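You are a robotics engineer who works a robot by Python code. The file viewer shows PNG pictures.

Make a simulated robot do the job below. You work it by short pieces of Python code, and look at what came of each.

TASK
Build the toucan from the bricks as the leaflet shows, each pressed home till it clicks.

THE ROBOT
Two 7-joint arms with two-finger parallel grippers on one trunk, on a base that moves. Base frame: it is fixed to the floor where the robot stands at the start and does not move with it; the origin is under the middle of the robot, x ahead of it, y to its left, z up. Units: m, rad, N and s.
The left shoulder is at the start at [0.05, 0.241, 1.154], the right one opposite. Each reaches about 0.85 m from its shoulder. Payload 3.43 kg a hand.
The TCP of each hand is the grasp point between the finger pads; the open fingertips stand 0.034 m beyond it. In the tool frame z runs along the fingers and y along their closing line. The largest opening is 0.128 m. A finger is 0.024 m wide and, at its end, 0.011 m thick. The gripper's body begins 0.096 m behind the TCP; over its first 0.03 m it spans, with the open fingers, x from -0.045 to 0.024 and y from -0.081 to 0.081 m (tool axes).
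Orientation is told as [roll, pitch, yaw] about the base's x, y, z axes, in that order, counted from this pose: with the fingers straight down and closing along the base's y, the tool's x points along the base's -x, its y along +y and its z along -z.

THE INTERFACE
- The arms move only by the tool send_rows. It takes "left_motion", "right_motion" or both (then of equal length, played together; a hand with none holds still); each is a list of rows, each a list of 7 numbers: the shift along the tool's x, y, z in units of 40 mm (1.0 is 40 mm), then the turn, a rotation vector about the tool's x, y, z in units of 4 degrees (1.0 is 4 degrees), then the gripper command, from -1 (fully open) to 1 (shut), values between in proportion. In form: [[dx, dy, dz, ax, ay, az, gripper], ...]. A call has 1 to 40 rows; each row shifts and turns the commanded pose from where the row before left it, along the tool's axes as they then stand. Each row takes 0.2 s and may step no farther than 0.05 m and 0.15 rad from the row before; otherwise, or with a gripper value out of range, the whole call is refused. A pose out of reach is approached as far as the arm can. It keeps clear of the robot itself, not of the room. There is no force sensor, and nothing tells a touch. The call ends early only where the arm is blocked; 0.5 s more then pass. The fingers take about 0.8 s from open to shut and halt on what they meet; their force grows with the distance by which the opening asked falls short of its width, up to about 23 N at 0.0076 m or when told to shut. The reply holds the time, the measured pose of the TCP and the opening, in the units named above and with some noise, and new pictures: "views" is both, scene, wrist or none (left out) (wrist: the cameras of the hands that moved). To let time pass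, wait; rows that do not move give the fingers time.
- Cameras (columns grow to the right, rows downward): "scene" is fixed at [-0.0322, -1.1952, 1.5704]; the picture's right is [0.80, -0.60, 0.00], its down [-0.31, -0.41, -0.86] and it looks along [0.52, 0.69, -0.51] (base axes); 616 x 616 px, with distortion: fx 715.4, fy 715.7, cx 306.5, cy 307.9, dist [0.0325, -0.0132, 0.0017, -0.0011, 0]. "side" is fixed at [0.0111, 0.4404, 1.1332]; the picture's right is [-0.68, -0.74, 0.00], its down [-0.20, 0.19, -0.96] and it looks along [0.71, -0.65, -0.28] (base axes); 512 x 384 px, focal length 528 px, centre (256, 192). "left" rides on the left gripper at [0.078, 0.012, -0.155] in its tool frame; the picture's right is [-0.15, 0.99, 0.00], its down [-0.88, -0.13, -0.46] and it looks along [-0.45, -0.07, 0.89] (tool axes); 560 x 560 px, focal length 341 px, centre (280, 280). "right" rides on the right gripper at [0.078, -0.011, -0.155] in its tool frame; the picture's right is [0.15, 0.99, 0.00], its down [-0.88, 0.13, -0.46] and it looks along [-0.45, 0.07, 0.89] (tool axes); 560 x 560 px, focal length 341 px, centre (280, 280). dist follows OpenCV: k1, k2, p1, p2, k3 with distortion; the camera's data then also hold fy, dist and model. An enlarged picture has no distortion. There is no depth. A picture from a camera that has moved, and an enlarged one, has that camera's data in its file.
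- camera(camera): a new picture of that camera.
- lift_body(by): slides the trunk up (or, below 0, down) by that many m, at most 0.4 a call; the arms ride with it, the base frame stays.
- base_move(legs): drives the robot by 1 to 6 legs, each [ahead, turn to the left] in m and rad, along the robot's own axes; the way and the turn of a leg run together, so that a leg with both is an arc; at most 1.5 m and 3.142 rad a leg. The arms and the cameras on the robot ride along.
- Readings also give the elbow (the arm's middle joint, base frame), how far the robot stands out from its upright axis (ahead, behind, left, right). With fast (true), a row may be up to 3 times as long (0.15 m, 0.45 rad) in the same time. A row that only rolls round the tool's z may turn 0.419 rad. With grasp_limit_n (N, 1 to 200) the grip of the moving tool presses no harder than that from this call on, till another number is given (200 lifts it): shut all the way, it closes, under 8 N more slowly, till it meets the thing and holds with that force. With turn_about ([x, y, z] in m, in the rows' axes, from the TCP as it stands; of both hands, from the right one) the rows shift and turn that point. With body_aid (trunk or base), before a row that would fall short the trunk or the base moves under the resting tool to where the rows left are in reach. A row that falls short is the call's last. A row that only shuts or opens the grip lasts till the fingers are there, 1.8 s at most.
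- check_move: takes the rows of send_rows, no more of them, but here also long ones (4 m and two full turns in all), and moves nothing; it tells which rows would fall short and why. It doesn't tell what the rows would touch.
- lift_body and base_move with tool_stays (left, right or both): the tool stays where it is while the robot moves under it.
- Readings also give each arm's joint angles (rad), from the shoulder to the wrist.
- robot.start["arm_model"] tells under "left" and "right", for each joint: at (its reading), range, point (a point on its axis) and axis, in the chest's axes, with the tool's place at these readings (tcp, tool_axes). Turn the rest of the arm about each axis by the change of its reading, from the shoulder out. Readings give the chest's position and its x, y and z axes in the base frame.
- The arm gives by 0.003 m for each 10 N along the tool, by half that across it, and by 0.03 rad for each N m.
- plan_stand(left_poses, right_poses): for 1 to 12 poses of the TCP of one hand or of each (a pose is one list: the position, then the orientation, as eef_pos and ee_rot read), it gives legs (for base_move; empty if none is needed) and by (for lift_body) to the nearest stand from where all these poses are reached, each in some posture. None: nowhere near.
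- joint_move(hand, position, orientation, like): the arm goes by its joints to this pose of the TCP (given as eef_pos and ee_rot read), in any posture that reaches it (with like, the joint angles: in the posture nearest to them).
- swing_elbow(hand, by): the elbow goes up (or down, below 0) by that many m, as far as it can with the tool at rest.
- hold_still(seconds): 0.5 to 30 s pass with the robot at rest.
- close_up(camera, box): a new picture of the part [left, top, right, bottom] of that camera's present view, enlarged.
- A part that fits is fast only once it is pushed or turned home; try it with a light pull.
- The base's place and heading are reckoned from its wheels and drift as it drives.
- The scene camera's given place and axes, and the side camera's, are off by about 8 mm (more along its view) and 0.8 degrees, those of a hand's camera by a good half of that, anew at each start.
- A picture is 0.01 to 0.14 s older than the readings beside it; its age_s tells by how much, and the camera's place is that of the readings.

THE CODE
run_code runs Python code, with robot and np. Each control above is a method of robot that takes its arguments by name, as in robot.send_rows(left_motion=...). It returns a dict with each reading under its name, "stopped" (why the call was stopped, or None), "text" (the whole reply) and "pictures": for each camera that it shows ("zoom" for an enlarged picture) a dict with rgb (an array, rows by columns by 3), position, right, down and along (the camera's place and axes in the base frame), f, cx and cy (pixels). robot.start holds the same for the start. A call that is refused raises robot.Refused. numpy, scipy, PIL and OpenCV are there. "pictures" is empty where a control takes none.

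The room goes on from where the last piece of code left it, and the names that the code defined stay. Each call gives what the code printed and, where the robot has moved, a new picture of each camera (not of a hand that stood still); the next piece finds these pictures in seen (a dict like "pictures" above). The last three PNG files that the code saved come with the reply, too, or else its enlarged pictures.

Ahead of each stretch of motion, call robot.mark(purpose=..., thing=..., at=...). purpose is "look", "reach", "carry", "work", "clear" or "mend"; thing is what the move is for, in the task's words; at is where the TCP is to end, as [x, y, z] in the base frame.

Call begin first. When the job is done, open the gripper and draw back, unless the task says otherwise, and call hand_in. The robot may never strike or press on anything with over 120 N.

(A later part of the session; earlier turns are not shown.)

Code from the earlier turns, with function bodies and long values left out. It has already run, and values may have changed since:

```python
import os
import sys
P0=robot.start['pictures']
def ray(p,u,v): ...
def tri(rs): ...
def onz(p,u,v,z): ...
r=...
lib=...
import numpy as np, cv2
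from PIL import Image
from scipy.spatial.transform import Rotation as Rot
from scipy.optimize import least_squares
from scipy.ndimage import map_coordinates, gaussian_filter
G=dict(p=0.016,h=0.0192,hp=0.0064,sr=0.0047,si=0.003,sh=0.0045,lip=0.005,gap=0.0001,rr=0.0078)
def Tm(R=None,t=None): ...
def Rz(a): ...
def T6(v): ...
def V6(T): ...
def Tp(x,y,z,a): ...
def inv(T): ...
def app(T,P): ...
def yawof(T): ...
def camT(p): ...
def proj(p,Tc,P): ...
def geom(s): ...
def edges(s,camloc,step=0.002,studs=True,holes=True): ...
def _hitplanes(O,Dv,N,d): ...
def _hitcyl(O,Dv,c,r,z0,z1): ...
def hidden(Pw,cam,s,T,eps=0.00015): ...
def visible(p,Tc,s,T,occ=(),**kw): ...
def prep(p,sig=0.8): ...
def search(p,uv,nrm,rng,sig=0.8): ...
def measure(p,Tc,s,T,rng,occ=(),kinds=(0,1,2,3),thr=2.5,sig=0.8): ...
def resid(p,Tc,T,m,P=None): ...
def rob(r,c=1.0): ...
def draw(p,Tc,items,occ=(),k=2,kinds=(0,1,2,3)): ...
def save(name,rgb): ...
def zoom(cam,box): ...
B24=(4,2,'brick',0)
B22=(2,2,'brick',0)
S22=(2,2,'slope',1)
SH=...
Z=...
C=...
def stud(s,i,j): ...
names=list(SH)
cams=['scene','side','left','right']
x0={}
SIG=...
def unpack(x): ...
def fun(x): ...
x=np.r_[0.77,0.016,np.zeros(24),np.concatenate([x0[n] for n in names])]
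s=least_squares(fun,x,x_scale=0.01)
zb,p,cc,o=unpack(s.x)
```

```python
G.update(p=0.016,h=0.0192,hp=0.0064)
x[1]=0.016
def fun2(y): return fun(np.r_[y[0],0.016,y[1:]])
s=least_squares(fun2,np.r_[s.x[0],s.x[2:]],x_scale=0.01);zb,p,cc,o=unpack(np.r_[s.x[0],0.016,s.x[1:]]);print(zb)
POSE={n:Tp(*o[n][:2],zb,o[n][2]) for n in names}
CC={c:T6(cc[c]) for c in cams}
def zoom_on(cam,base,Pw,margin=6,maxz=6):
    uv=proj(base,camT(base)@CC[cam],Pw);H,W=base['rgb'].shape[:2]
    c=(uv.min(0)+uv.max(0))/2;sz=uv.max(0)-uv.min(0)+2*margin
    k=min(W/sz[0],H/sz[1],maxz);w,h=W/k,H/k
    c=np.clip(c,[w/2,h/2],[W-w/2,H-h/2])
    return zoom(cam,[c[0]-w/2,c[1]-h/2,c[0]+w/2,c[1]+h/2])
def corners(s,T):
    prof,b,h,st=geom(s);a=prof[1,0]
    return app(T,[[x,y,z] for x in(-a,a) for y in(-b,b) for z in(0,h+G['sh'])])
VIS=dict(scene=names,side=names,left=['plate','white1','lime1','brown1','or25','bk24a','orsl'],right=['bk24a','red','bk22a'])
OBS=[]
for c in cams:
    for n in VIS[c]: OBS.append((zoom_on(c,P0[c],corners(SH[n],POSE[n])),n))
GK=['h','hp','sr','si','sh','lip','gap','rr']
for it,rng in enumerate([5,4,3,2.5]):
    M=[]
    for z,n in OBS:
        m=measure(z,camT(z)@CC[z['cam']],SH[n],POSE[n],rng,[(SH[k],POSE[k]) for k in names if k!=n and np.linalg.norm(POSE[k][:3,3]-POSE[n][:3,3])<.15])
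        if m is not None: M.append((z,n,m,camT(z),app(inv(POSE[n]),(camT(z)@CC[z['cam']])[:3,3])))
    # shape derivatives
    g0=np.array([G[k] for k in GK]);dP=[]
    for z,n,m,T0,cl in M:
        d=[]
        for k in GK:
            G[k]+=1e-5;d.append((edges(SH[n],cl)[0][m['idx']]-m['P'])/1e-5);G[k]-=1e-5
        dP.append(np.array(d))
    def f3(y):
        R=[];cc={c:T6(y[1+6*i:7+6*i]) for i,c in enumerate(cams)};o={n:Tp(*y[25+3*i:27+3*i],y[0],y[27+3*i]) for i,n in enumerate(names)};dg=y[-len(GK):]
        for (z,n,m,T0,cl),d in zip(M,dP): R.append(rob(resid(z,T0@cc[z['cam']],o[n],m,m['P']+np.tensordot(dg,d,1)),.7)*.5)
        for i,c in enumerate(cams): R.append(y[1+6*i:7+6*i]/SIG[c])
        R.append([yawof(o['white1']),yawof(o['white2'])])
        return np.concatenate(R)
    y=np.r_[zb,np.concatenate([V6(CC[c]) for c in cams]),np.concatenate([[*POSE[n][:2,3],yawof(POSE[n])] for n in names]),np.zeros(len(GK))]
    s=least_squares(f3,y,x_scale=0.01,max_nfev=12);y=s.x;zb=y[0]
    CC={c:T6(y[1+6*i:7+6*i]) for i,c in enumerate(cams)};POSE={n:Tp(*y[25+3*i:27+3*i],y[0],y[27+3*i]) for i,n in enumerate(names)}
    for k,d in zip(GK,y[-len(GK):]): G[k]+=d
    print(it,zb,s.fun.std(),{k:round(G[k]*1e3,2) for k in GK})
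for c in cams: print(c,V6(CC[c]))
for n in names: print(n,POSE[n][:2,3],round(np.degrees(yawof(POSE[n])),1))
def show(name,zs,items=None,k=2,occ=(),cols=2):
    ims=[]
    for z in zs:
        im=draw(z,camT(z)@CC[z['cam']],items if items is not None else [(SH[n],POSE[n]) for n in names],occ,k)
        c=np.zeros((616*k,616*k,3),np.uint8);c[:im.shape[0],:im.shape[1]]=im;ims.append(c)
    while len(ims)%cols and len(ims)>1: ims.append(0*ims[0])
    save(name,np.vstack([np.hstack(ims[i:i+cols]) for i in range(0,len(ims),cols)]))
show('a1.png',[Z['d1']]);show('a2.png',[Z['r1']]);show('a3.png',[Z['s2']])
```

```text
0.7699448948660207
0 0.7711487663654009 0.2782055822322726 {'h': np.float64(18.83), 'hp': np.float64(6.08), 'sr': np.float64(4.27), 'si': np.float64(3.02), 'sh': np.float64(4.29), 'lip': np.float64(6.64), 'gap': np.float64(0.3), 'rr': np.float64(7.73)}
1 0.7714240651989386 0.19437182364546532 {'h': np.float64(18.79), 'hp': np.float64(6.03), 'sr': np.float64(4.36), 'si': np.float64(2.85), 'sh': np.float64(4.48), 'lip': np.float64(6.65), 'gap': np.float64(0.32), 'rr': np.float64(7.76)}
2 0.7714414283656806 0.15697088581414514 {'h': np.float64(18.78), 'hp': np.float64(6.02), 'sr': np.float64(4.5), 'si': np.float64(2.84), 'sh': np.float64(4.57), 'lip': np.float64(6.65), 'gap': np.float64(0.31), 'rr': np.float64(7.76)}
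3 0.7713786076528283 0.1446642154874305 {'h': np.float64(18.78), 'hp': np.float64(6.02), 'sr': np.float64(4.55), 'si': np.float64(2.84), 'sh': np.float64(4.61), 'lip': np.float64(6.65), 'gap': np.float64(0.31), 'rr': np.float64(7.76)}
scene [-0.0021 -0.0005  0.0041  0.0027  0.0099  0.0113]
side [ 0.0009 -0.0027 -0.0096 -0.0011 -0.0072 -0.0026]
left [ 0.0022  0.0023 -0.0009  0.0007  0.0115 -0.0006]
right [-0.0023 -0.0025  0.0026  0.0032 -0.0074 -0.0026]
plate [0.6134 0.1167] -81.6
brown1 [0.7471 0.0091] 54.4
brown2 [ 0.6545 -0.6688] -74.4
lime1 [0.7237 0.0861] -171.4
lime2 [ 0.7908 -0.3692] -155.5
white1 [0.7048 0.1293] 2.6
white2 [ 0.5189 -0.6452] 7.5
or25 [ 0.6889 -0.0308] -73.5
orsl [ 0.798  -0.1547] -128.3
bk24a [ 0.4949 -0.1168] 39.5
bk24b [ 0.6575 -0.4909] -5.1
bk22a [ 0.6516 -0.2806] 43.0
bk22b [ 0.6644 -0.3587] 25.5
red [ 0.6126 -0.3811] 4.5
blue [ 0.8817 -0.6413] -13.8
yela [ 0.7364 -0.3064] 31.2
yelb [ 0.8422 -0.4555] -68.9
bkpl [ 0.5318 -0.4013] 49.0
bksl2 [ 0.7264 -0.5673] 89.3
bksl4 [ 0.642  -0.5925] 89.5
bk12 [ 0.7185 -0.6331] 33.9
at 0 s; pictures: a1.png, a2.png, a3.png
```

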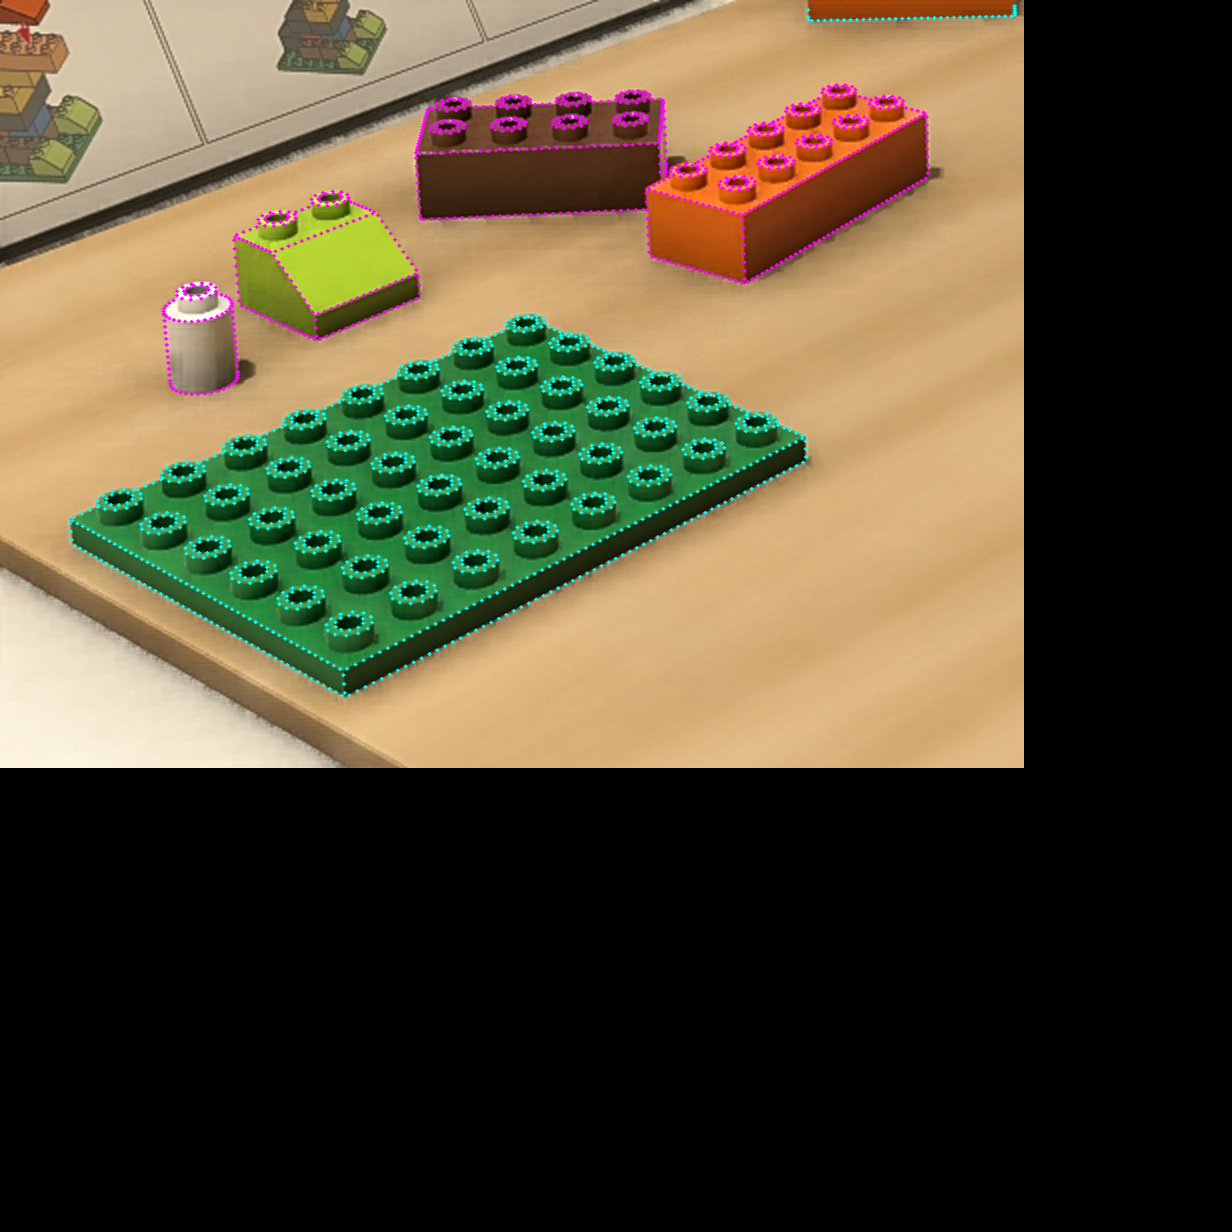

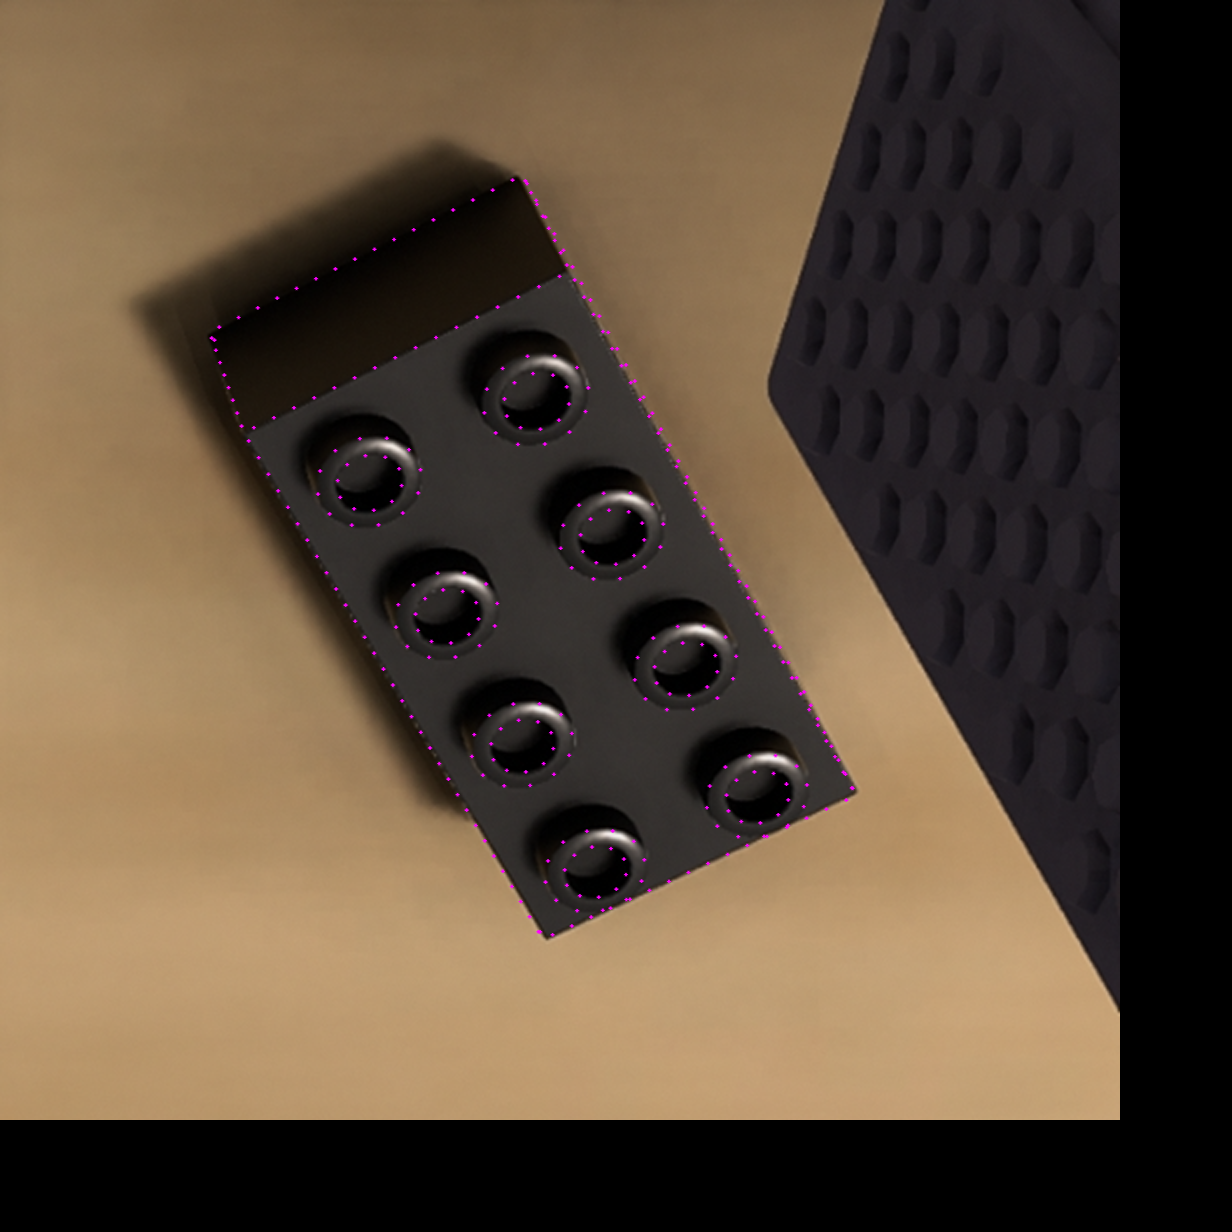

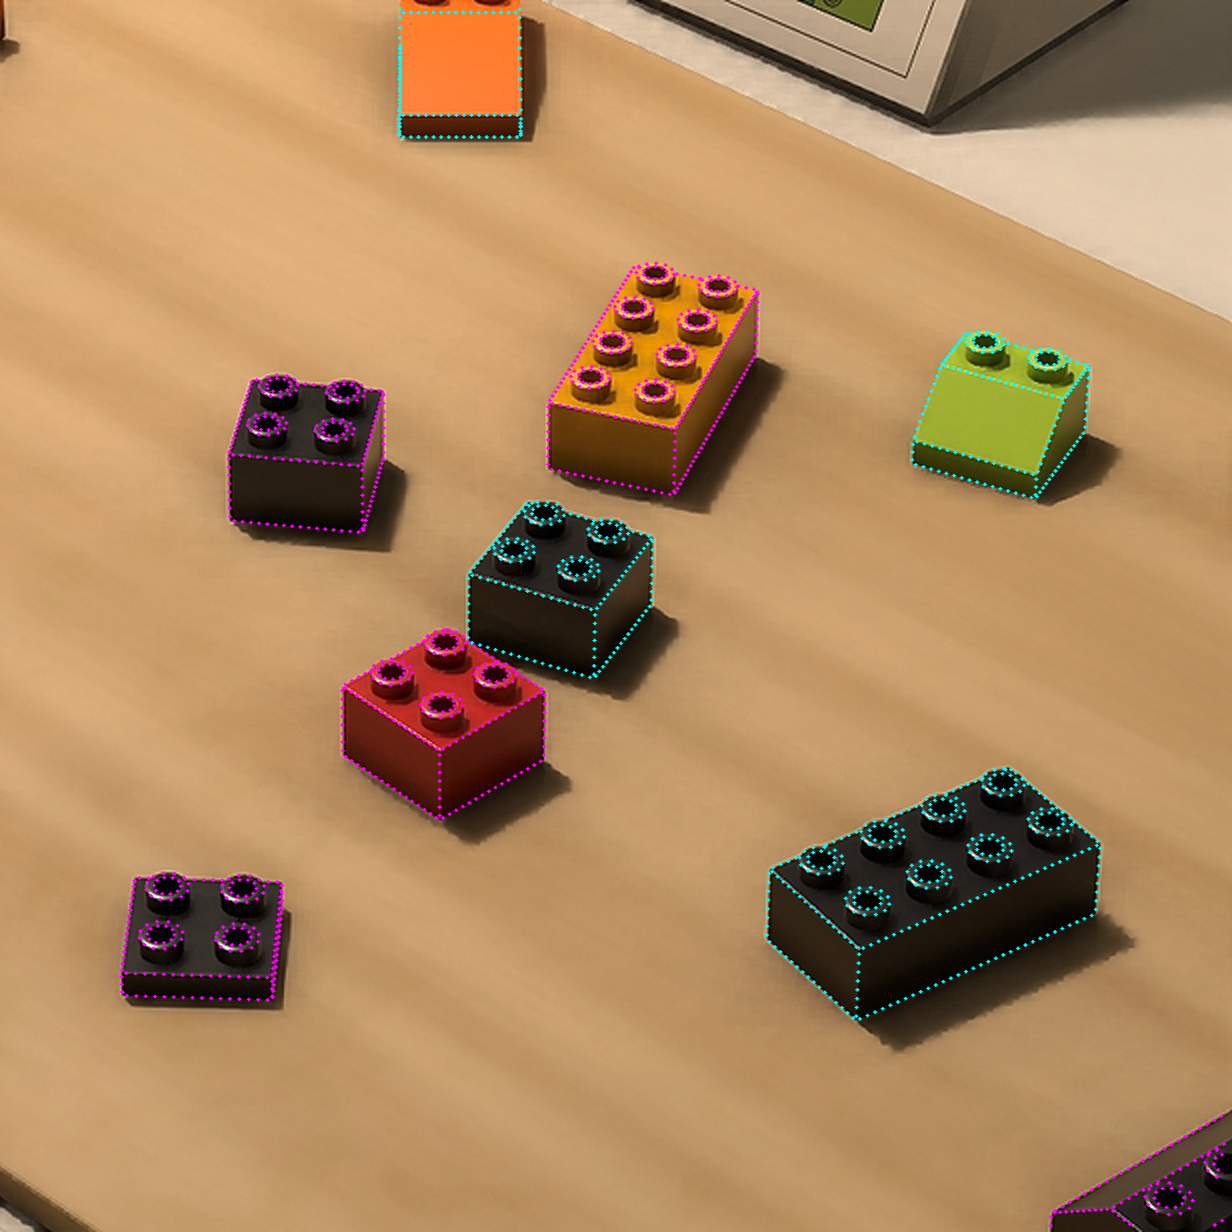

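```python
def onz2(p,cam,u,v,z):
    Tc=camT(p)@CC[cam]
    if 'dist' in p:
        xy=cv2.undistortPoints(np.array([[[u,v]]],float),np.array([[p['f'],0,p['cx']],[0,p['fy'],p['cy']],[0,0,1]]),p['dist'])[0,0]
    else: xy=[(u-p['cx'])/p['f'],(v-p['cy'])/p['f']]
    d=Tc[:3,:3]@np.r_[xy,1];o=Tc[:3,3];return o+d*(z-o[2])/d[2]
print('board',[onz2(P0['scene'],'scene',*uv,zb) for uv in[(415,551),(555,412),(221,256)]],onz2(P0['left'],'left',346,78,zb))
print('table',[onz2(P0['scene'],'scene',*uv,zb-.005) for uv in[(490,612),(140,385),(300,497),(615,340)]],onz2(P0['left'],'left',491,2,zb-.005),onz2(P0['left'],'left',0,185,zb-.005))
print('leaflet',[onz2(P0['scene'],'scene',*uv,zb) for uv in[(239,263),(374,319),(423,287)]])
print('wheels',[onz2(P0['right'],'right',*uv,z) for uv,z in[((367,55),.08),((495,78),.08)]])
print('legs',[onz2(P0['scene'],'scene',*uv,0) for uv in[(100,540)]], [onz2(P0['right'],'right',*uv,0) for uv in[(440,162),(105,177)]])
for n in['blue','yelb','orsl','lime2','brown1','brown2','plate']:
    T=POSE[n]
    for hand in('left','right'):
        r=robot.plan_stand(**{hand+'_poses':[[*T[:2,3],0.81,0,0,0]]})
        print(n,hand,r['text'])
print([m for m in dir(robot) if not m.startswith('_')])
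z=zoom('scene',[0,380,236,616]);save('a1.png',z['rgb'])
z=zoom('right',[280,0,560,280]);save('a2.png',z['rgb'])
```

```text
board [array([ 0.5076, -0.7386,  0.7714]), array([ 0.9184, -0.6748,  0.7714]), array([0.7873, 0.213 , 0.7714])] [0.3737 0.1517 0.7714]
table [array([ 0.517 , -0.8628,  0.7664]), array([ 0.3853, -0.1453,  0.7664]), array([ 0.4467, -0.5557,  0.7664]), array([ 1.2169, -0.6066,  0.7664])] [0.3247 0.3111 0.7664] [ 0.4316 -0.3063  0.7664]
leaflet [array([0.8013, 0.1526, 0.7714]), array([ 0.882 , -0.2483,  0.7714]), array([ 1.0665, -0.2139,  0.7714])]
wheels [array([ 0.1306, -0.0579,  0.08  ]), array([0.1317, 0.299 , 0.08  ])]
legs [array([ 0.3703,  0.2685, -0.    ])] [array([0.3676, 0.265 , 0.    ]), array([ 0.5753, -0.8143,  0.    ])]
blue left legs: [[0.0, -1.166], [0.5712, 0.0], [0.0, 0.119]]
by: 0.0
blue right legs: [[0.0, -0.895], [0.4802, 0.0], [0.0, 1.157]]
by: 0.0
yelb left legs: [[0.0, -1.166], [0.5712, 0.0], [0.0, 0.642]]
by: 0.0
yelb right legs: [[0.0, -0.785], [0.3182, 0.0], [0.0, 1.309]]
by: 0.0
orsl left legs: [[0.0, -0.785], [0.3182, 0.0], [0.0, 0.524]]
by: -0.1
orsl right legs: [[0.0, -0.321], [0.2372, 0.0], [0.0, 0.583]]
by: -0.1
lime2 left legs: [[0.0, -0.983], [0.5408, 0.0], [0.0, 0.983]]
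by: 0.0
lime2 right legs: [[0.0, -0.321], [0.2372, 0.0], [0.0, 0.583]]
by: 0.0
brown1 left legs: [[0.0, -0.588], [0.2704, 0.0], [0.0, 0.588]]
by: 0.0
brown1 right legs: [[0.15, 0.0], [0.0, 0.524]]
by: 0.0
brown2 left legs: [[0.0, -1.107], [0.6708, 0.0], [0.0, 1.107]]
by: 0.0
brown2 right legs: [[0.0, -0.588], [0.2704, 0.0], [0.0, 0.588]]
by: 0.0
plate left legs: [[0.15, 0.0]]
by: 0.0
plate right legs: [[0.0, 1.107], [0.1677, 0.0], [0.0, -0.845]]
by: 0.0
['Refused', 'start']
at 0 s; pictures: scene, side, a1.png, a2.png
```

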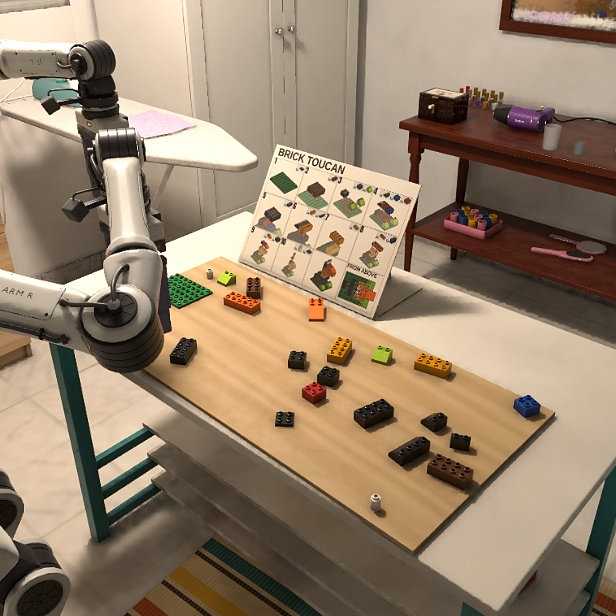

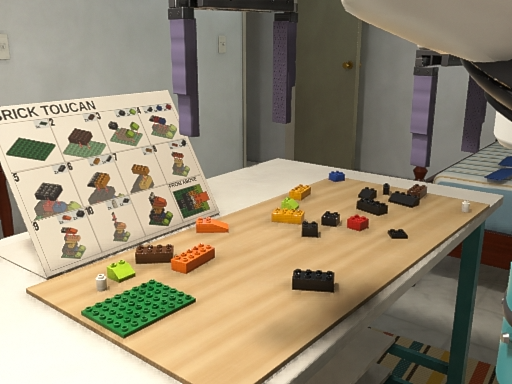

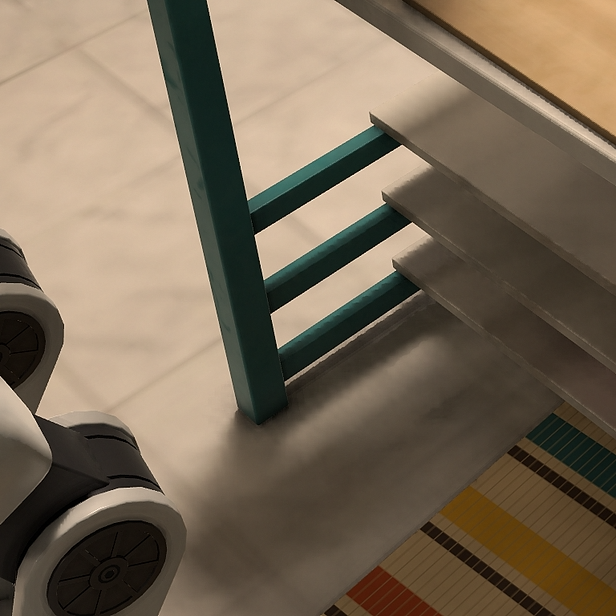

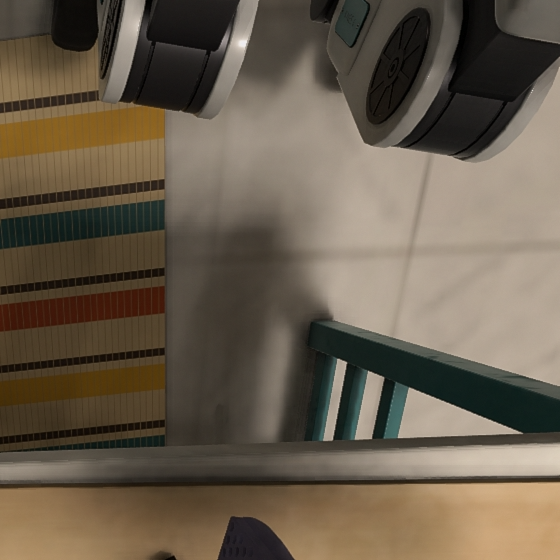

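```python
TA=np.radians(8.6);nT=np.array([np.cos(TA),np.sin(TA),0]);lT=np.array([-np.sin(TA),np.cos(TA),0])
def ds(p): return np.array([p[0]*nT[0]+p[1]*nT[1],p[0]*lT[0]+p[1]*lT[1]])
def xy(d,s): return (d*nT+s*lT)[:2]
def ray2(p,cam,u,v):
    Tc=camT(p)@CC[cam];d=Tc[:3,:3]@np.array([(u-p['cx'])/p['f'],(v-p['cy'])/p['f'],1]);return Tc[:3,3],d/np.linalg.norm(d)
zs=zoom('scene',[0,380,236,616]);zr=zoom('right',[280,0,560,280])
print('knee',tri([ray2(zs,'scene',107,573),ray2(zr,'right',105,45)]), tri([ray2(zs,'scene',5,350),ray2(zr,'right',392,68)]))
leg=onz2(zs,'scene',260,424,0);print(ds(leg))
for uv in[(371,113),(383,193),(393,260)]:
    o_,d_=ray2(zs,'scene',*uv);t=(ds(leg)[1]+.02-o_@lT)/(d_@lT);q=o_+t*d_;print('shelf',ds(q),q[2])
def stand_of(r):
    X=np.array([0,0,0.002])
    for a,t in r['legs']:
        X=X+[a*np.cos(X[2]+t/2),a*np.sin(X[2]+t/2),t]
    return X
for d in(0.8,0.85,0.9,0.95,1.0,1.1):
    r=robot.plan_stand(right_poses=[[*xy(d,-0.6),0.85,0,0,TA]],left_poses=[[*xy(d,-0.12),0.85,0,0,TA]])
    try: X=stand_of(r);print(d,ds(X),X[2],r['by'])
    except Exception as e: print(d,r['text'])
zf=zoom('side',[150,0,330,150]);save('a1.png',cv2.resize(zf['rgb'],None,fx=2,fy=2))
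zf=zoom('left',[80,190,220,330]);save('a2.png',cv2.resize(zf['rgb'],None,fx=2,fy=2))
zf=zoom('side',[390,50,512,180]);save('a3.png',cv2.resize(zf['rgb'],None,fx=2,fy=2))
```

```text
knee (array([ 0.1284, -0.1878,  0.4125]), [np.float64(0.012586872364599707), np.float64(0.012586872364599707)]) (array([0.1257, 0.0539, 0.4371]), [np.float64(0.0004008021805050778), np.float64(0.0004008021805051894)])
[0.4006 0.2033]
shelf [0.5991 0.2233] 0.2916117764427577
shelf [0.5986 0.2233] 0.18074974019427414
shelf [0.5982 0.2233] 0.0830063812032018
0.8 [ 0.2418 -0.4149] 0.264 0.0
0.85 legs: None
by: None
0.9 legs: None
by: None
0.95 legs: None
by: None
1.0 legs: None
by: None
1.1 legs: None
by: None
at 0 s; pictures: scene, side, a1.png, a2.png, a3.png
```

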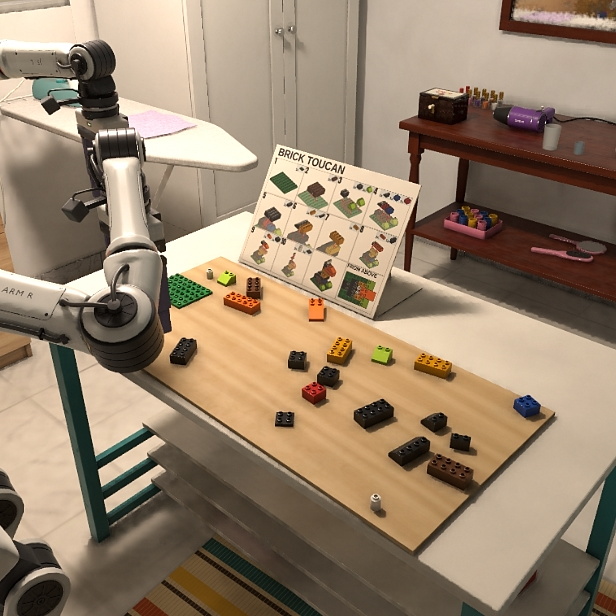

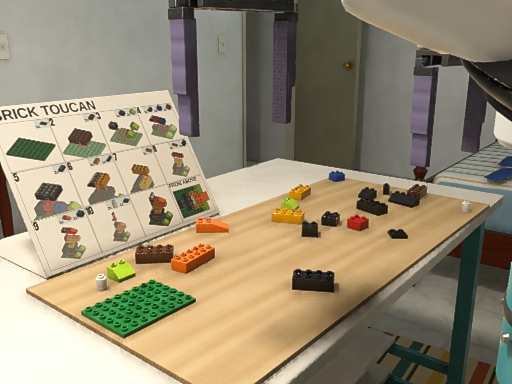

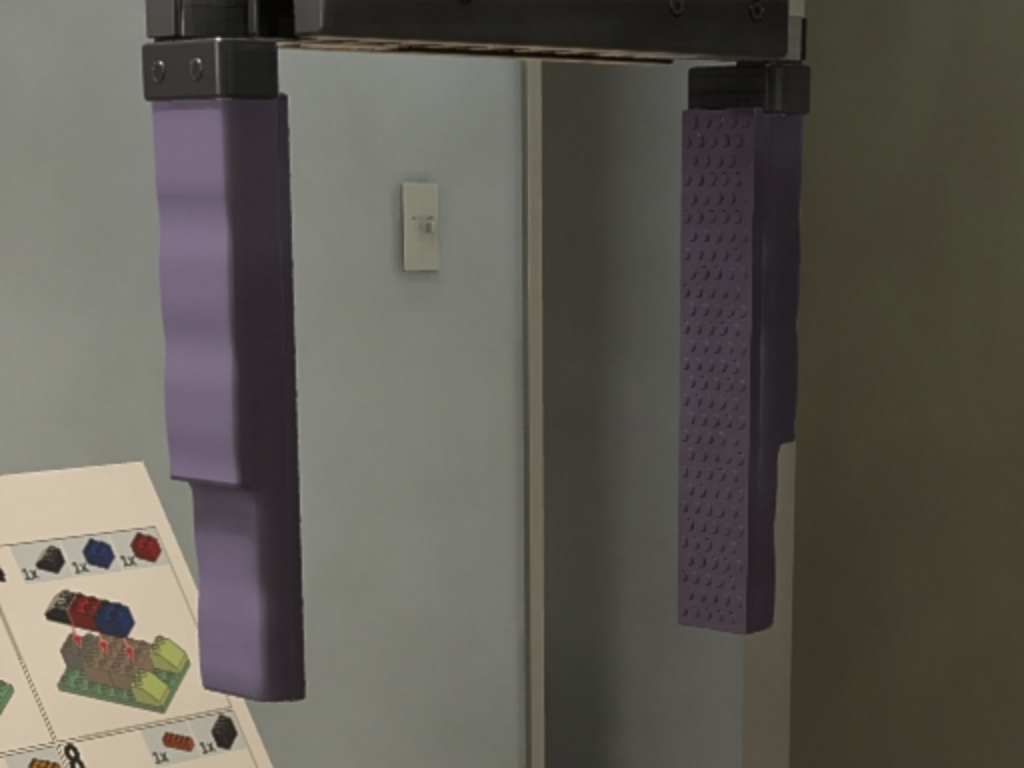

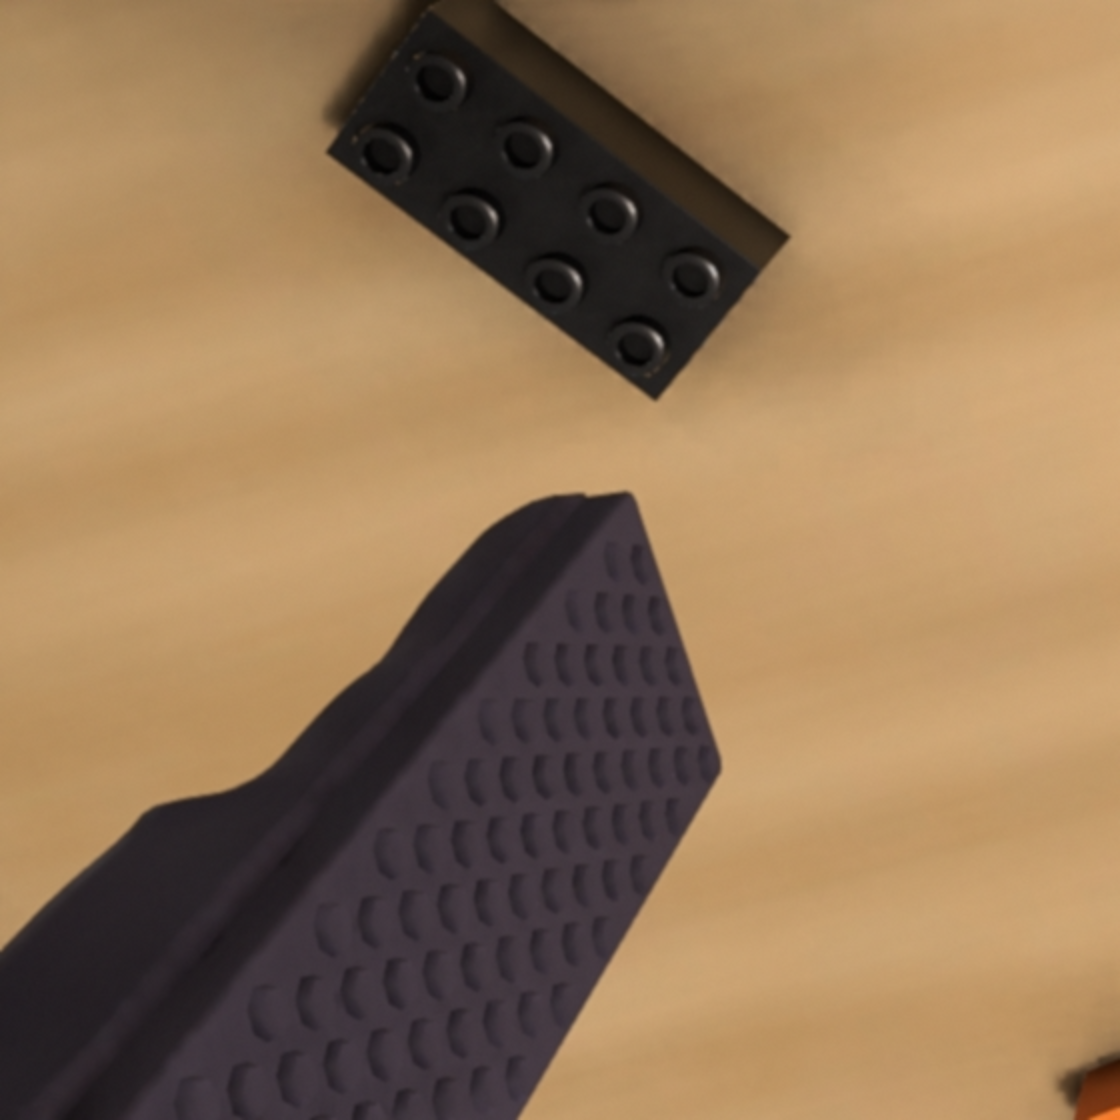

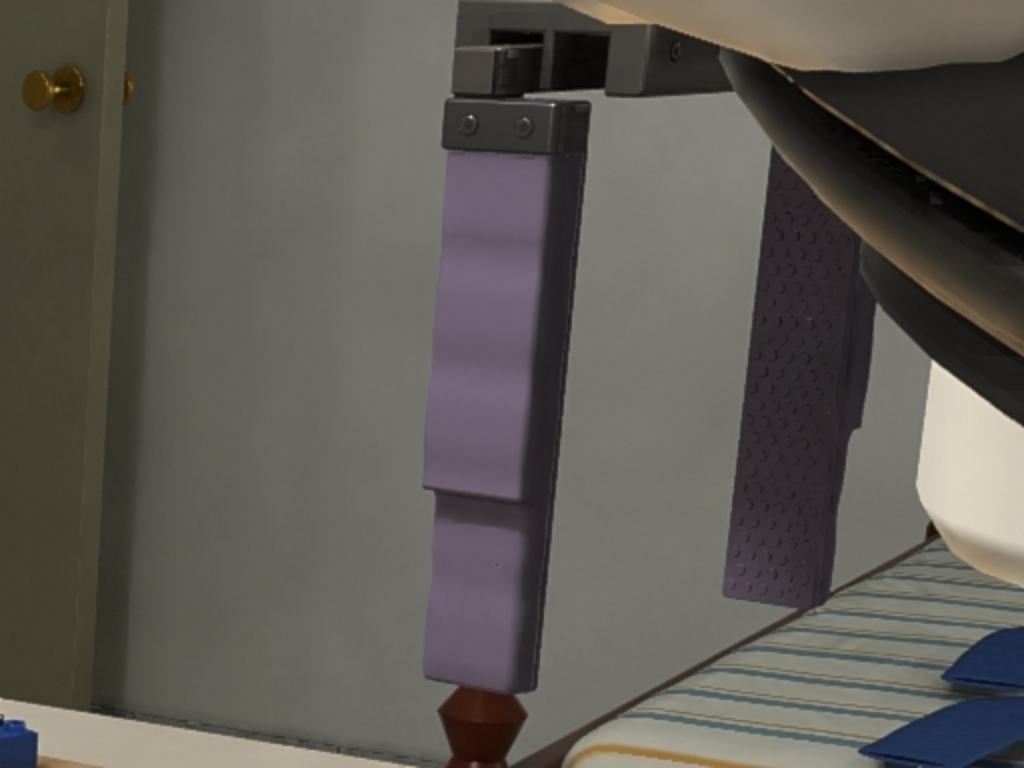

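```python
def ps(n,z=0.81,yaw=0): return [*POSE[n][:2,3],z,0,0,yaw]
for yaw in(0,1.72,-1.42):
    r=robot.plan_stand(right_poses=[ps(n) for n in['blue','brown2','white2','bkpl','yelb','red']]+[ps('plate',0.82,yaw),ps('plate',0.98,yaw)],left_poses=[ps(n) for n in['white1','lime1','brown1','plate']])
    try: X=stand_of(r);print('A',yaw,ds(X),X[2],r['by'])
    except Exception as e: print(r['text'])
bs=xy(0.52,-0.31)
r=robot.plan_stand(right_poses=[ps(n) for n in['blue','brown2','white2','bkpl','yelb','red']]+[[*bs,z,0,0,0.15] for z in(.82,.98)],left_poses=[ps(n) for n in['white1','lime1','brown1','plate','orsl','bk24a']]+[[*bs,z,0,0,0.15] for z in(.82,.98)])
X=stand_of(r);print('B',ds(X),X[2],r['by'],r['legs'])
AM=robot.start['arm_model']
def fk(hand,q,pts=False):
    m=AM[hand];T=np.eye(4);Pj=[]
    for i in range(7):
        a=np.array(m['axis'][i]);a/=np.linalg.norm(a);c=np.array(m['point'][i]);R=Rot.from_rotvec(a*(q[i]-m['at'][i])).as_matrix()
        Pj.append(app(T,c));T=T@Tm(R,c-R@c)
    U,_,Vt=np.linalg.svd(np.array(m['tool_axes']).T)
    T=T@Tm(U@Vt,m['tcp'])
    return (T,np.array(Pj)) if pts else T
R0=np.diag([-1.,1,-1])
def tool(p,yaw): return Tm(Rz(yaw)@R0,p)
def ik(hand,Tw,chest,q0,margin=.05):
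    Tt=inv(chest)@Tw;rg=np.array(AM[hand]['range'])
    def f(q):
        T=fk(hand,q);return np.r_[(T[:3,3]-Tt[:3,3])*100,Rot.from_matrix(T[:3,:3].T@Tt[:3,:3]).as_rotvec()*20,(q-q0)[:6]*.05]
    s=least_squares(f,np.clip(q0,rg[:,0]+margin+1e-3,rg[:,1]-margin-1e-3),bounds=(rg[:,0]+margin,rg[:,1]-margin))
    return s.x,np.linalg.norm(s.fun[:3])/100,np.linalg.norm(s.fun[3:6])/20
chest=Tp(*xy(0.2,-0.37),1.1536,TA)
for hand,L in(('right',['blue','brown2','white2','bkpl','yelb','red','bk22a','yela']),('left',['white1','lime1','brown1','plate','orsl','bk24a','bk22a','yela'])):
    for n in L+['site','site_hi']:
        p=[*POSE[n][:2,3],.81] if n in POSE else [*bs,.82 if n=='site' else .98]
        q,e,er=ik(hand,tool(p,TA),chest,np.array(AM[hand]['at']));print(hand,n,q.round(2),round(e,4),round(er,3),ds(app(chest,fk(hand,q,1)[1][3])),round(app(chest,fk(hand,q,1)[1][3])[2],3))
```

```text
legs: None
by: None
legs: None
by: None
legs: None
by: None
Traceback (most recent call last):
  File "code12", line 9, in <module>
    X=stand_of(r);print('B',ds(X),X[2],r['by'],r['legs'])
  File "code11", line 14, in stand_of
    for a,t in r['legs']:
               ~^^^^^^^^
TypeError: 'NoneType' object is not iterable
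at 0 s; pictures: scene, side
```

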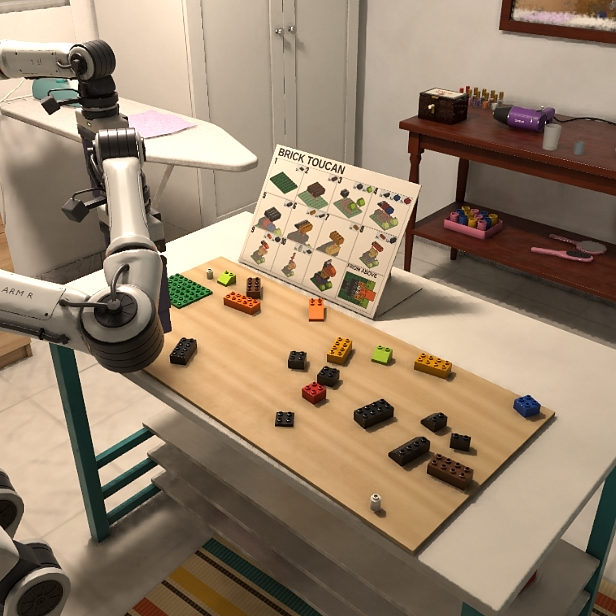

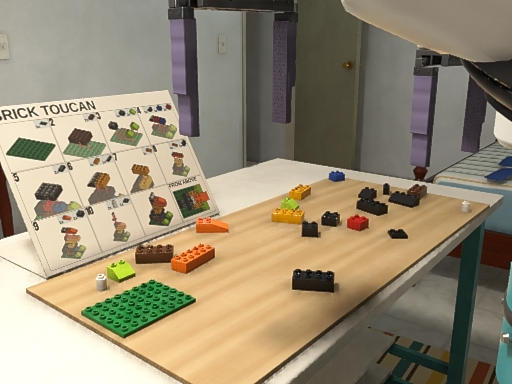

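```python
AM=robot.start['arm_model']
def fk(hand,q,pts=False):
    m=AM[hand];T=np.eye(4);Pj=[]
    for i in range(7):
        a=np.array(m['axis'][i]);a/=np.linalg.norm(a);c=np.array(m['point'][i]);R=cv2.Rodrigues(a*(q[i]-m['at'][i]))[0]
        Pj.append(app(T,c));T=T@Tm(R,c-R@c)
    U,_,Vt=np.linalg.svd(np.array(m['tool_axes']).T)
    T=T@Tm(U@Vt,m['tcp'])
    return (T,np.array(Pj)) if pts else T
R0=np.diag([-1.,1,-1])
def tool(p,yaw): return Tm(Rz(yaw)@R0,p)
def ik(hand,Tw,chest,q0,margin=.05):
    Tt=inv(chest)@Tw;rg=np.array(AM[hand]['range'])
    def f(q):
        T=fk(hand,q);return np.r_[(T[:3,3]-Tt[:3,3])*100,cv2.Rodrigues(T[:3,:3].T@Tt[:3,:3])[0].ravel()*20,(q-q0)[:6]*.05]
    s=least_squares(f,np.clip(q0,rg[:,0]+margin+1e-3,rg[:,1]-margin-1e-3),bounds=(rg[:,0]+margin,rg[:,1]-margin))
    return s.x,np.linalg.norm(s.fun[:3])/100,np.linalg.norm(s.fun[3:6])/20
chest=Tp(*xy(0.2,-0.37),1.1536,TA)
for hand,L in(('right',['blue','brown2','white2','bkpl','yelb','red','bk22a','yela']),('left',['white1','lime1','brown1','plate','orsl','bk24a','bk22a','yela'])):
    for n in L+['site','site_hi']:
        p=[*POSE[n][:2,3],.81] if n in POSE else [*bs,.82 if n=='site' else .98]
        q,e,er=ik(hand,tool(p,TA),chest,np.array(AM[hand]['at']));el=app(chest,fk(hand,q,1)[1][3]);print(hand,n,q.round(2),round(e,4),round(er,3),ds(el),round(el[2],3))
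# reach of the right arm in the chest frame as the robot itself tells it
def rows_between(Ta,Tb,g):
    D=inv(Ta)@Tb;return [*(D[:3,3]/.04),*(Rot.from_matrix(D[:3,:3]).as_rotvec()/np.radians(4)),g]
def Tread(r,hand): return Tm(Rot.from_euler('xyz',r[hand+'_ee_rot']).as_matrix()@R0,r[hand+'_eef_pos'])
Tr=Tread(robot.start,'right')
for n in['blue','white2','bkpl','yelb']:
    Tt=Tp(0,0,1.1536,0)@inv(chest)@tool([*POSE[n][:2,3],.81],TA)
    print(n,robot.check_move(right_motion=[rows_between(Tr,Tt,-1)])['text'])
```

```text
right blue [ 1.18  0.73 -1.17  0.97 -1.88  1.52 -2.95] 0.0 0.0 [ 0.4785 -0.8036] 1.069
right brown2 [ 0.86  1.43 -1.18  2.06 -1.8   1.34 -2.51] 0.0 0.0 [ 0.3012 -0.9157] 1.12
right white2 [ 0.5   1.7  -1.08  2.46 -1.92  1.14 -2.27] 0.0079 0.042 [ 0.2477 -0.9209] 1.177
right bkpl [ 1.21  0.62 -1.67  2.34 -1.99  1.55 -1.41] 0.0 0.0 [ 0.4966 -0.775 ] 1.06
right yelb [ 1.19  0.49 -1.24  1.19 -1.93  1.57 -2.5 ] 0.0 0.0 [ 0.5136 -0.7415] 1.054
right red [ 1.04  0.57 -1.37  2.06 -2.01  1.69 -1.72] 0.0 0.0 [ 0.4865 -0.7613] 1.019
right bk22a [ 1.25  0.25 -1.54  1.68 -1.89  1.55 -1.72] 0.0 0.0 [ 0.5396 -0.6687] 1.057
right yela [ 1.12  0.25 -1.28  1.43 -2.03  1.67 -2.05] 0.0 0.0 [ 0.5271 -0.6698] 1.026
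right site [ 1.11  0.05 -1.47  1.78 -2.01  1.73 -1.48] 0.0 0.0 [ 0.5291 -0.608 ] 1.017
right site_hi [ 1.44 -0.   -1.26  1.81 -1.63  1.91 -1.37] 0.0 0.0 [ 0.558  -0.5917] 1.118
left white1 [ 1.5   0.96 -1.82  1.35 -1.54  1.27 -2.75] 0.0 0.0 [0.4438 0.1132] 1.135
left lime1 [ 1.54  0.86 -1.87  1.35 -1.52  1.25 -2.65] 0.0 0.0 [0.4675 0.0926] 1.141
left brown1 [ 1.48  0.7  -1.77  1.34 -1.58  1.3  -2.49] 0.0 0.0 [0.4979 0.0564] 1.127
left plate [ 1.61  1.22 -1.97  1.77 -1.63  1.22 -2.58] 0.0 0.0 [0.375  0.1555] 1.151
left orsl [ 1.5   0.24 -1.83  1.06 -1.5   1.3  -2.32] 0.0 0.0 [ 0.5544 -0.0738] 1.126
left bk24a [ 1.58  0.86 -2.06  2.42 -1.94  1.25 -1.52] 0.0 0.0 [0.4664 0.0939] 1.147
left bk22a [ 1.57  0.17 -1.91  1.65 -1.6   1.23 -1.65] 0.0 0.0 [ 0.5586 -0.0946] 1.146
left yela [ 1.49 -0.01 -1.82  1.19 -1.56  1.31 -1.94] 0.0 0.0 [ 0.5584 -0.1501] 1.123
left site [ 1.59  0.4  -1.93  2.1  -1.74  1.26 -1.42] 0.0 0.0 [ 0.5431 -0.026 ] 1.152
left site_hi [ 1.88  0.46 -1.65  2.13 -1.3   1.47 -1.49] 0.0 0.0 [ 0.5238 -0.0102] 1.24
blue every row is in reach
white2 right hand would fall short: row 1 (row 1: joint 4 at its end (1 is at the shoulder); short by 0.067 m and 0.0 rad; the last pose is in reach with the trunk moved by 0.05 m; with body_aid the robot looks for a place from which the rows are in reach)
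bkpl every row is in reach
yelb every row is in reach
at 0 s; pictures: scene, side
```

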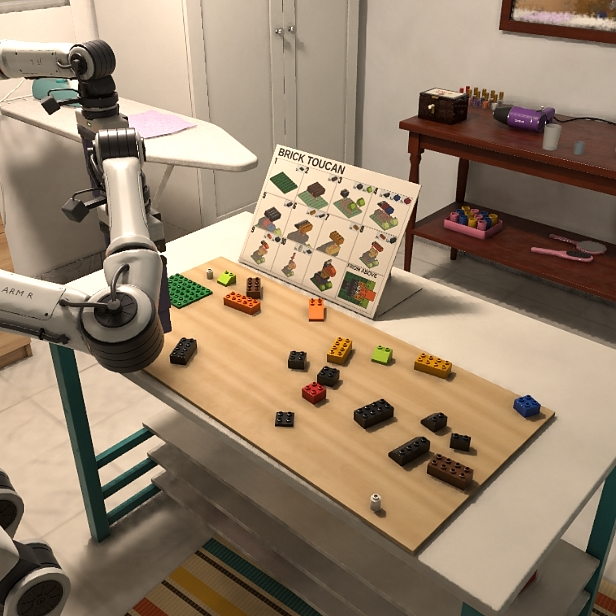

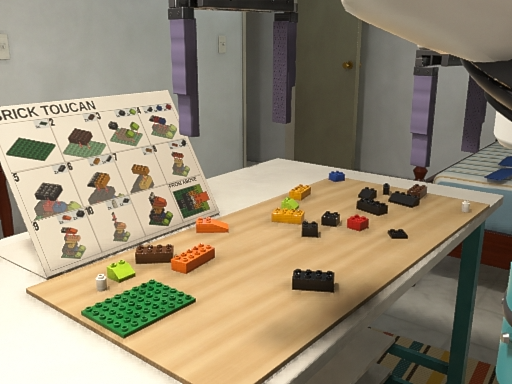

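```python
def wristd(X,hz,hand,p,z):
    sh=np.array([0.05,0.241 if hand=='left' else -0.241]);sh=X[:2]+Rz(X[2])[:2,:2]@sh
    return np.hypot(np.linalg.norm(p[:2]-sh),z+0.236-hz)
for hand in('left','right'):
    for q4 in(0.035,0.5,0.8,2.3,2.513):
        q=np.array(AM[hand]['at']);q[3]=q4;Pj=fk(hand,q,1)[1];print(hand,q4,np.linalg.norm(Pj[5]-Pj[1]).round(3),end='; ')
print()
def marg(X,hz,hand,p,zs): 
    d=[wristd(X,hz,hand,p,z) for z in zs];return min(min(d)-0.225,(0.612-max(d)))
for opt,site in(('A',POSE['plate'][:2,3]),('B',xy(.53,-.30))):
    out=[]
    for d0 in np.arange(.14,.241,.01):
      for s0 in np.arange(-.5,-.1,.02):
        for h in np.radians(np.arange(-10,31,5)):
          for hz in(1.1536,):
            X=np.r_[xy(d0,s0),TA+h]
            ms={hand:marg(X,hz,hand,site,(.82,.98)) for hand in('left','right')}
            m=min(max(min(ms[hand],marg(X,hz,hand,POSE[n][:2,3],(.81,.88))) for hand in ms) for n in names[1:])
            out.append((round(m,3),round(d0,2),round(s0,2),round(np.degrees(h)),hz))
    out.sort(reverse=True);print(opt,out[:10])
```

```text
left 0.035 0.611; left 0.5 0.601; left 0.8 0.577; left 2.3 0.286; left 2.513 0.227; right 0.035 0.61; right 0.5 0.601; right 0.8 0.577; right 2.3 0.286; right 2.513 0.227; 
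A [(np.float64(0.031), np.float64(0.24), np.float64(-0.22), 5, 1.1536), (np.float64(0.031), np.float64(0.24), np.float64(-0.24), 10, 1.1536), (np.float64(0.028), np.float64(0.24), np.float64(-0.24), 15, 1.1536), (np.float64(0.026), np.float64(0.23), np.float64(-0.22), 5, 1.1536), (np.float64(0.026), np.float64(0.23), np.float64(-0.24), 10, 1.1536), (np.float64(0.026), np.float64(0.21), np.float64(-0.22), 10, 1.1536), (np.float64(0.025), np.float64(0.23), np.float64(-0.26), 15, 1.1536), (np.float64(0.024), np.float64(0.23), np.float64(-0.2), 5, 1.1536), (np.float64(0.023), np.float64(0.24), np.float64(-0.22), 10, 1.1536), (np.float64(0.023), np.float64(0.24), np.float64(-0.26), 15, 1.1536)]
B [(np.float64(0.062), np.float64(0.21), np.float64(-0.44), 0, 1.1536), (np.float64(0.059), np.float64(0.2), np.float64(-0.44), 0, 1.1536), (np.float64(0.056), np.float64(0.19), np.float64(-0.44), 0, 1.1536), (np.float64(0.054), np.float64(0.22), np.float64(-0.44), 0, 1.1536), (np.float64(0.053), np.float64(0.21), np.float64(-0.42), -5, 1.1536), (np.float64(0.053), np.float64(0.2), np.float64(-0.46), 5, 1.1536), (np.float64(0.052), np.float64(0.22), np.float64(-0.46), 0, 1.1536), (np.float64(0.05), np.float64(0.23), np.float64(-0.44), 0, 1.1536), (np.float64(0.05), np.float64(0.19), np.float64(-0.46), 5, 1.1536), (np.float64(0.049), np.float64(0.21), np.float64(-0.44), -5, 1.1536)]
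at 0 s; pictures: none, as the robot has not moved
```

```python
from scipy.optimize import fsolve
goal=xy(0.20,-0.355);Rr=0.13
def fpath(v):
    th,L=v;a0=0.002-th
    return np.array([-0.0022,0])+L*np.array([np.cos(a0),np.sin(a0)])+Rr*np.array([np.sin(TA)-np.sin(a0),-(np.cos(TA)-np.cos(a0))])-goal
th,L=fsolve(fpath,[1.2,.3]);arc=TA-(0.002-th);print(th,L,arc)
endL=app(Tp(*goal,0.07,TA),robot.start['left_eef_pos'])
robot.mark(purpose='reach',thing='the bricks and the green plate',at=[float(v) for v in endL])
r=robot.lift_body(by=0.07);print(r['text'])
r=robot.base_move(legs=[[0,float(-th)],[float(L),0],[float(Rr*arc),float(arc)]]);print(r['text'])
LAST=r
```

```text
1.1352572176978701 0.27340077835500837 1.2833555333693825
t: 1.4
left_eef_pos: [0.4674, 0.0535, 1.1393]
left_ee_rot: [-0.001, -0.001, 0.002]
left_opening: 0.1282
left_joint angles: [1.979, 0.314, -1.655, 1.463, -1.19, 1.656, -1.991]
left_elbow: [0.3287, 0.3169, 1.3396]
right_eef_pos: [0.3671, -0.2456, 1.0773]
right_ee_rot: [-0.001, 0.0, -0.001]
right_opening: 0.128
right_joint angles: [1.292, 0.958, -0.92, 2.143, -1.477, 2.011, -1.988]
right_elbow: [0.2349, -0.4842, 1.1812]
trunk travel left (down, up): [-0.395, 0.006]
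robot x, y, heading: [-0.0022, -0.0, 0.002]
stands out: [0.512, 0.28, 0.379, 0.556]
chest position: [0.0001, 0.0003, 1.2248]
chest axes: [[1.0, 0.0, -0.0003], [0.0, 1.0, 0.0001], [0.0003, -0.0001, 1.0]]
t: 9.4
left_eef_pos: [0.6937, -0.2282, 1.1401]
left_ee_rot: [0.001, -0.001, 0.111]
left_opening: 0.1282
left_joint angles: [1.977, 0.314, -1.651, 1.461, -1.19, 1.658, -1.99]
left_elbow: [0.5258, 0.0219, 1.3419]
right_eef_pos: [0.6248, -0.5358, 1.0772]
right_ee_rot: [0.001, 0.001, 0.11]
right_opening: 0.128
right_joint angles: [1.293, 0.956, -0.918, 2.142, -1.475, 2.012, -1.988]
right_elbow: [0.5254, -0.7872, 1.1858]
trunk travel left (down, up): [-0.396, 0.005]
robot x, y, heading: [0.2357, -0.3329, 0.105]
stands out: [0.511, 0.28, 0.379, 0.556]
chest position: [0.2355, -0.3317, 1.224]
chest axes: [[0.994, 0.1091, 0.0002], [-0.1091, 0.994, 0.0002], [-0.0002, -0.0003, 1.0]]
at 9 s; pictures: scene, right, left, side
```

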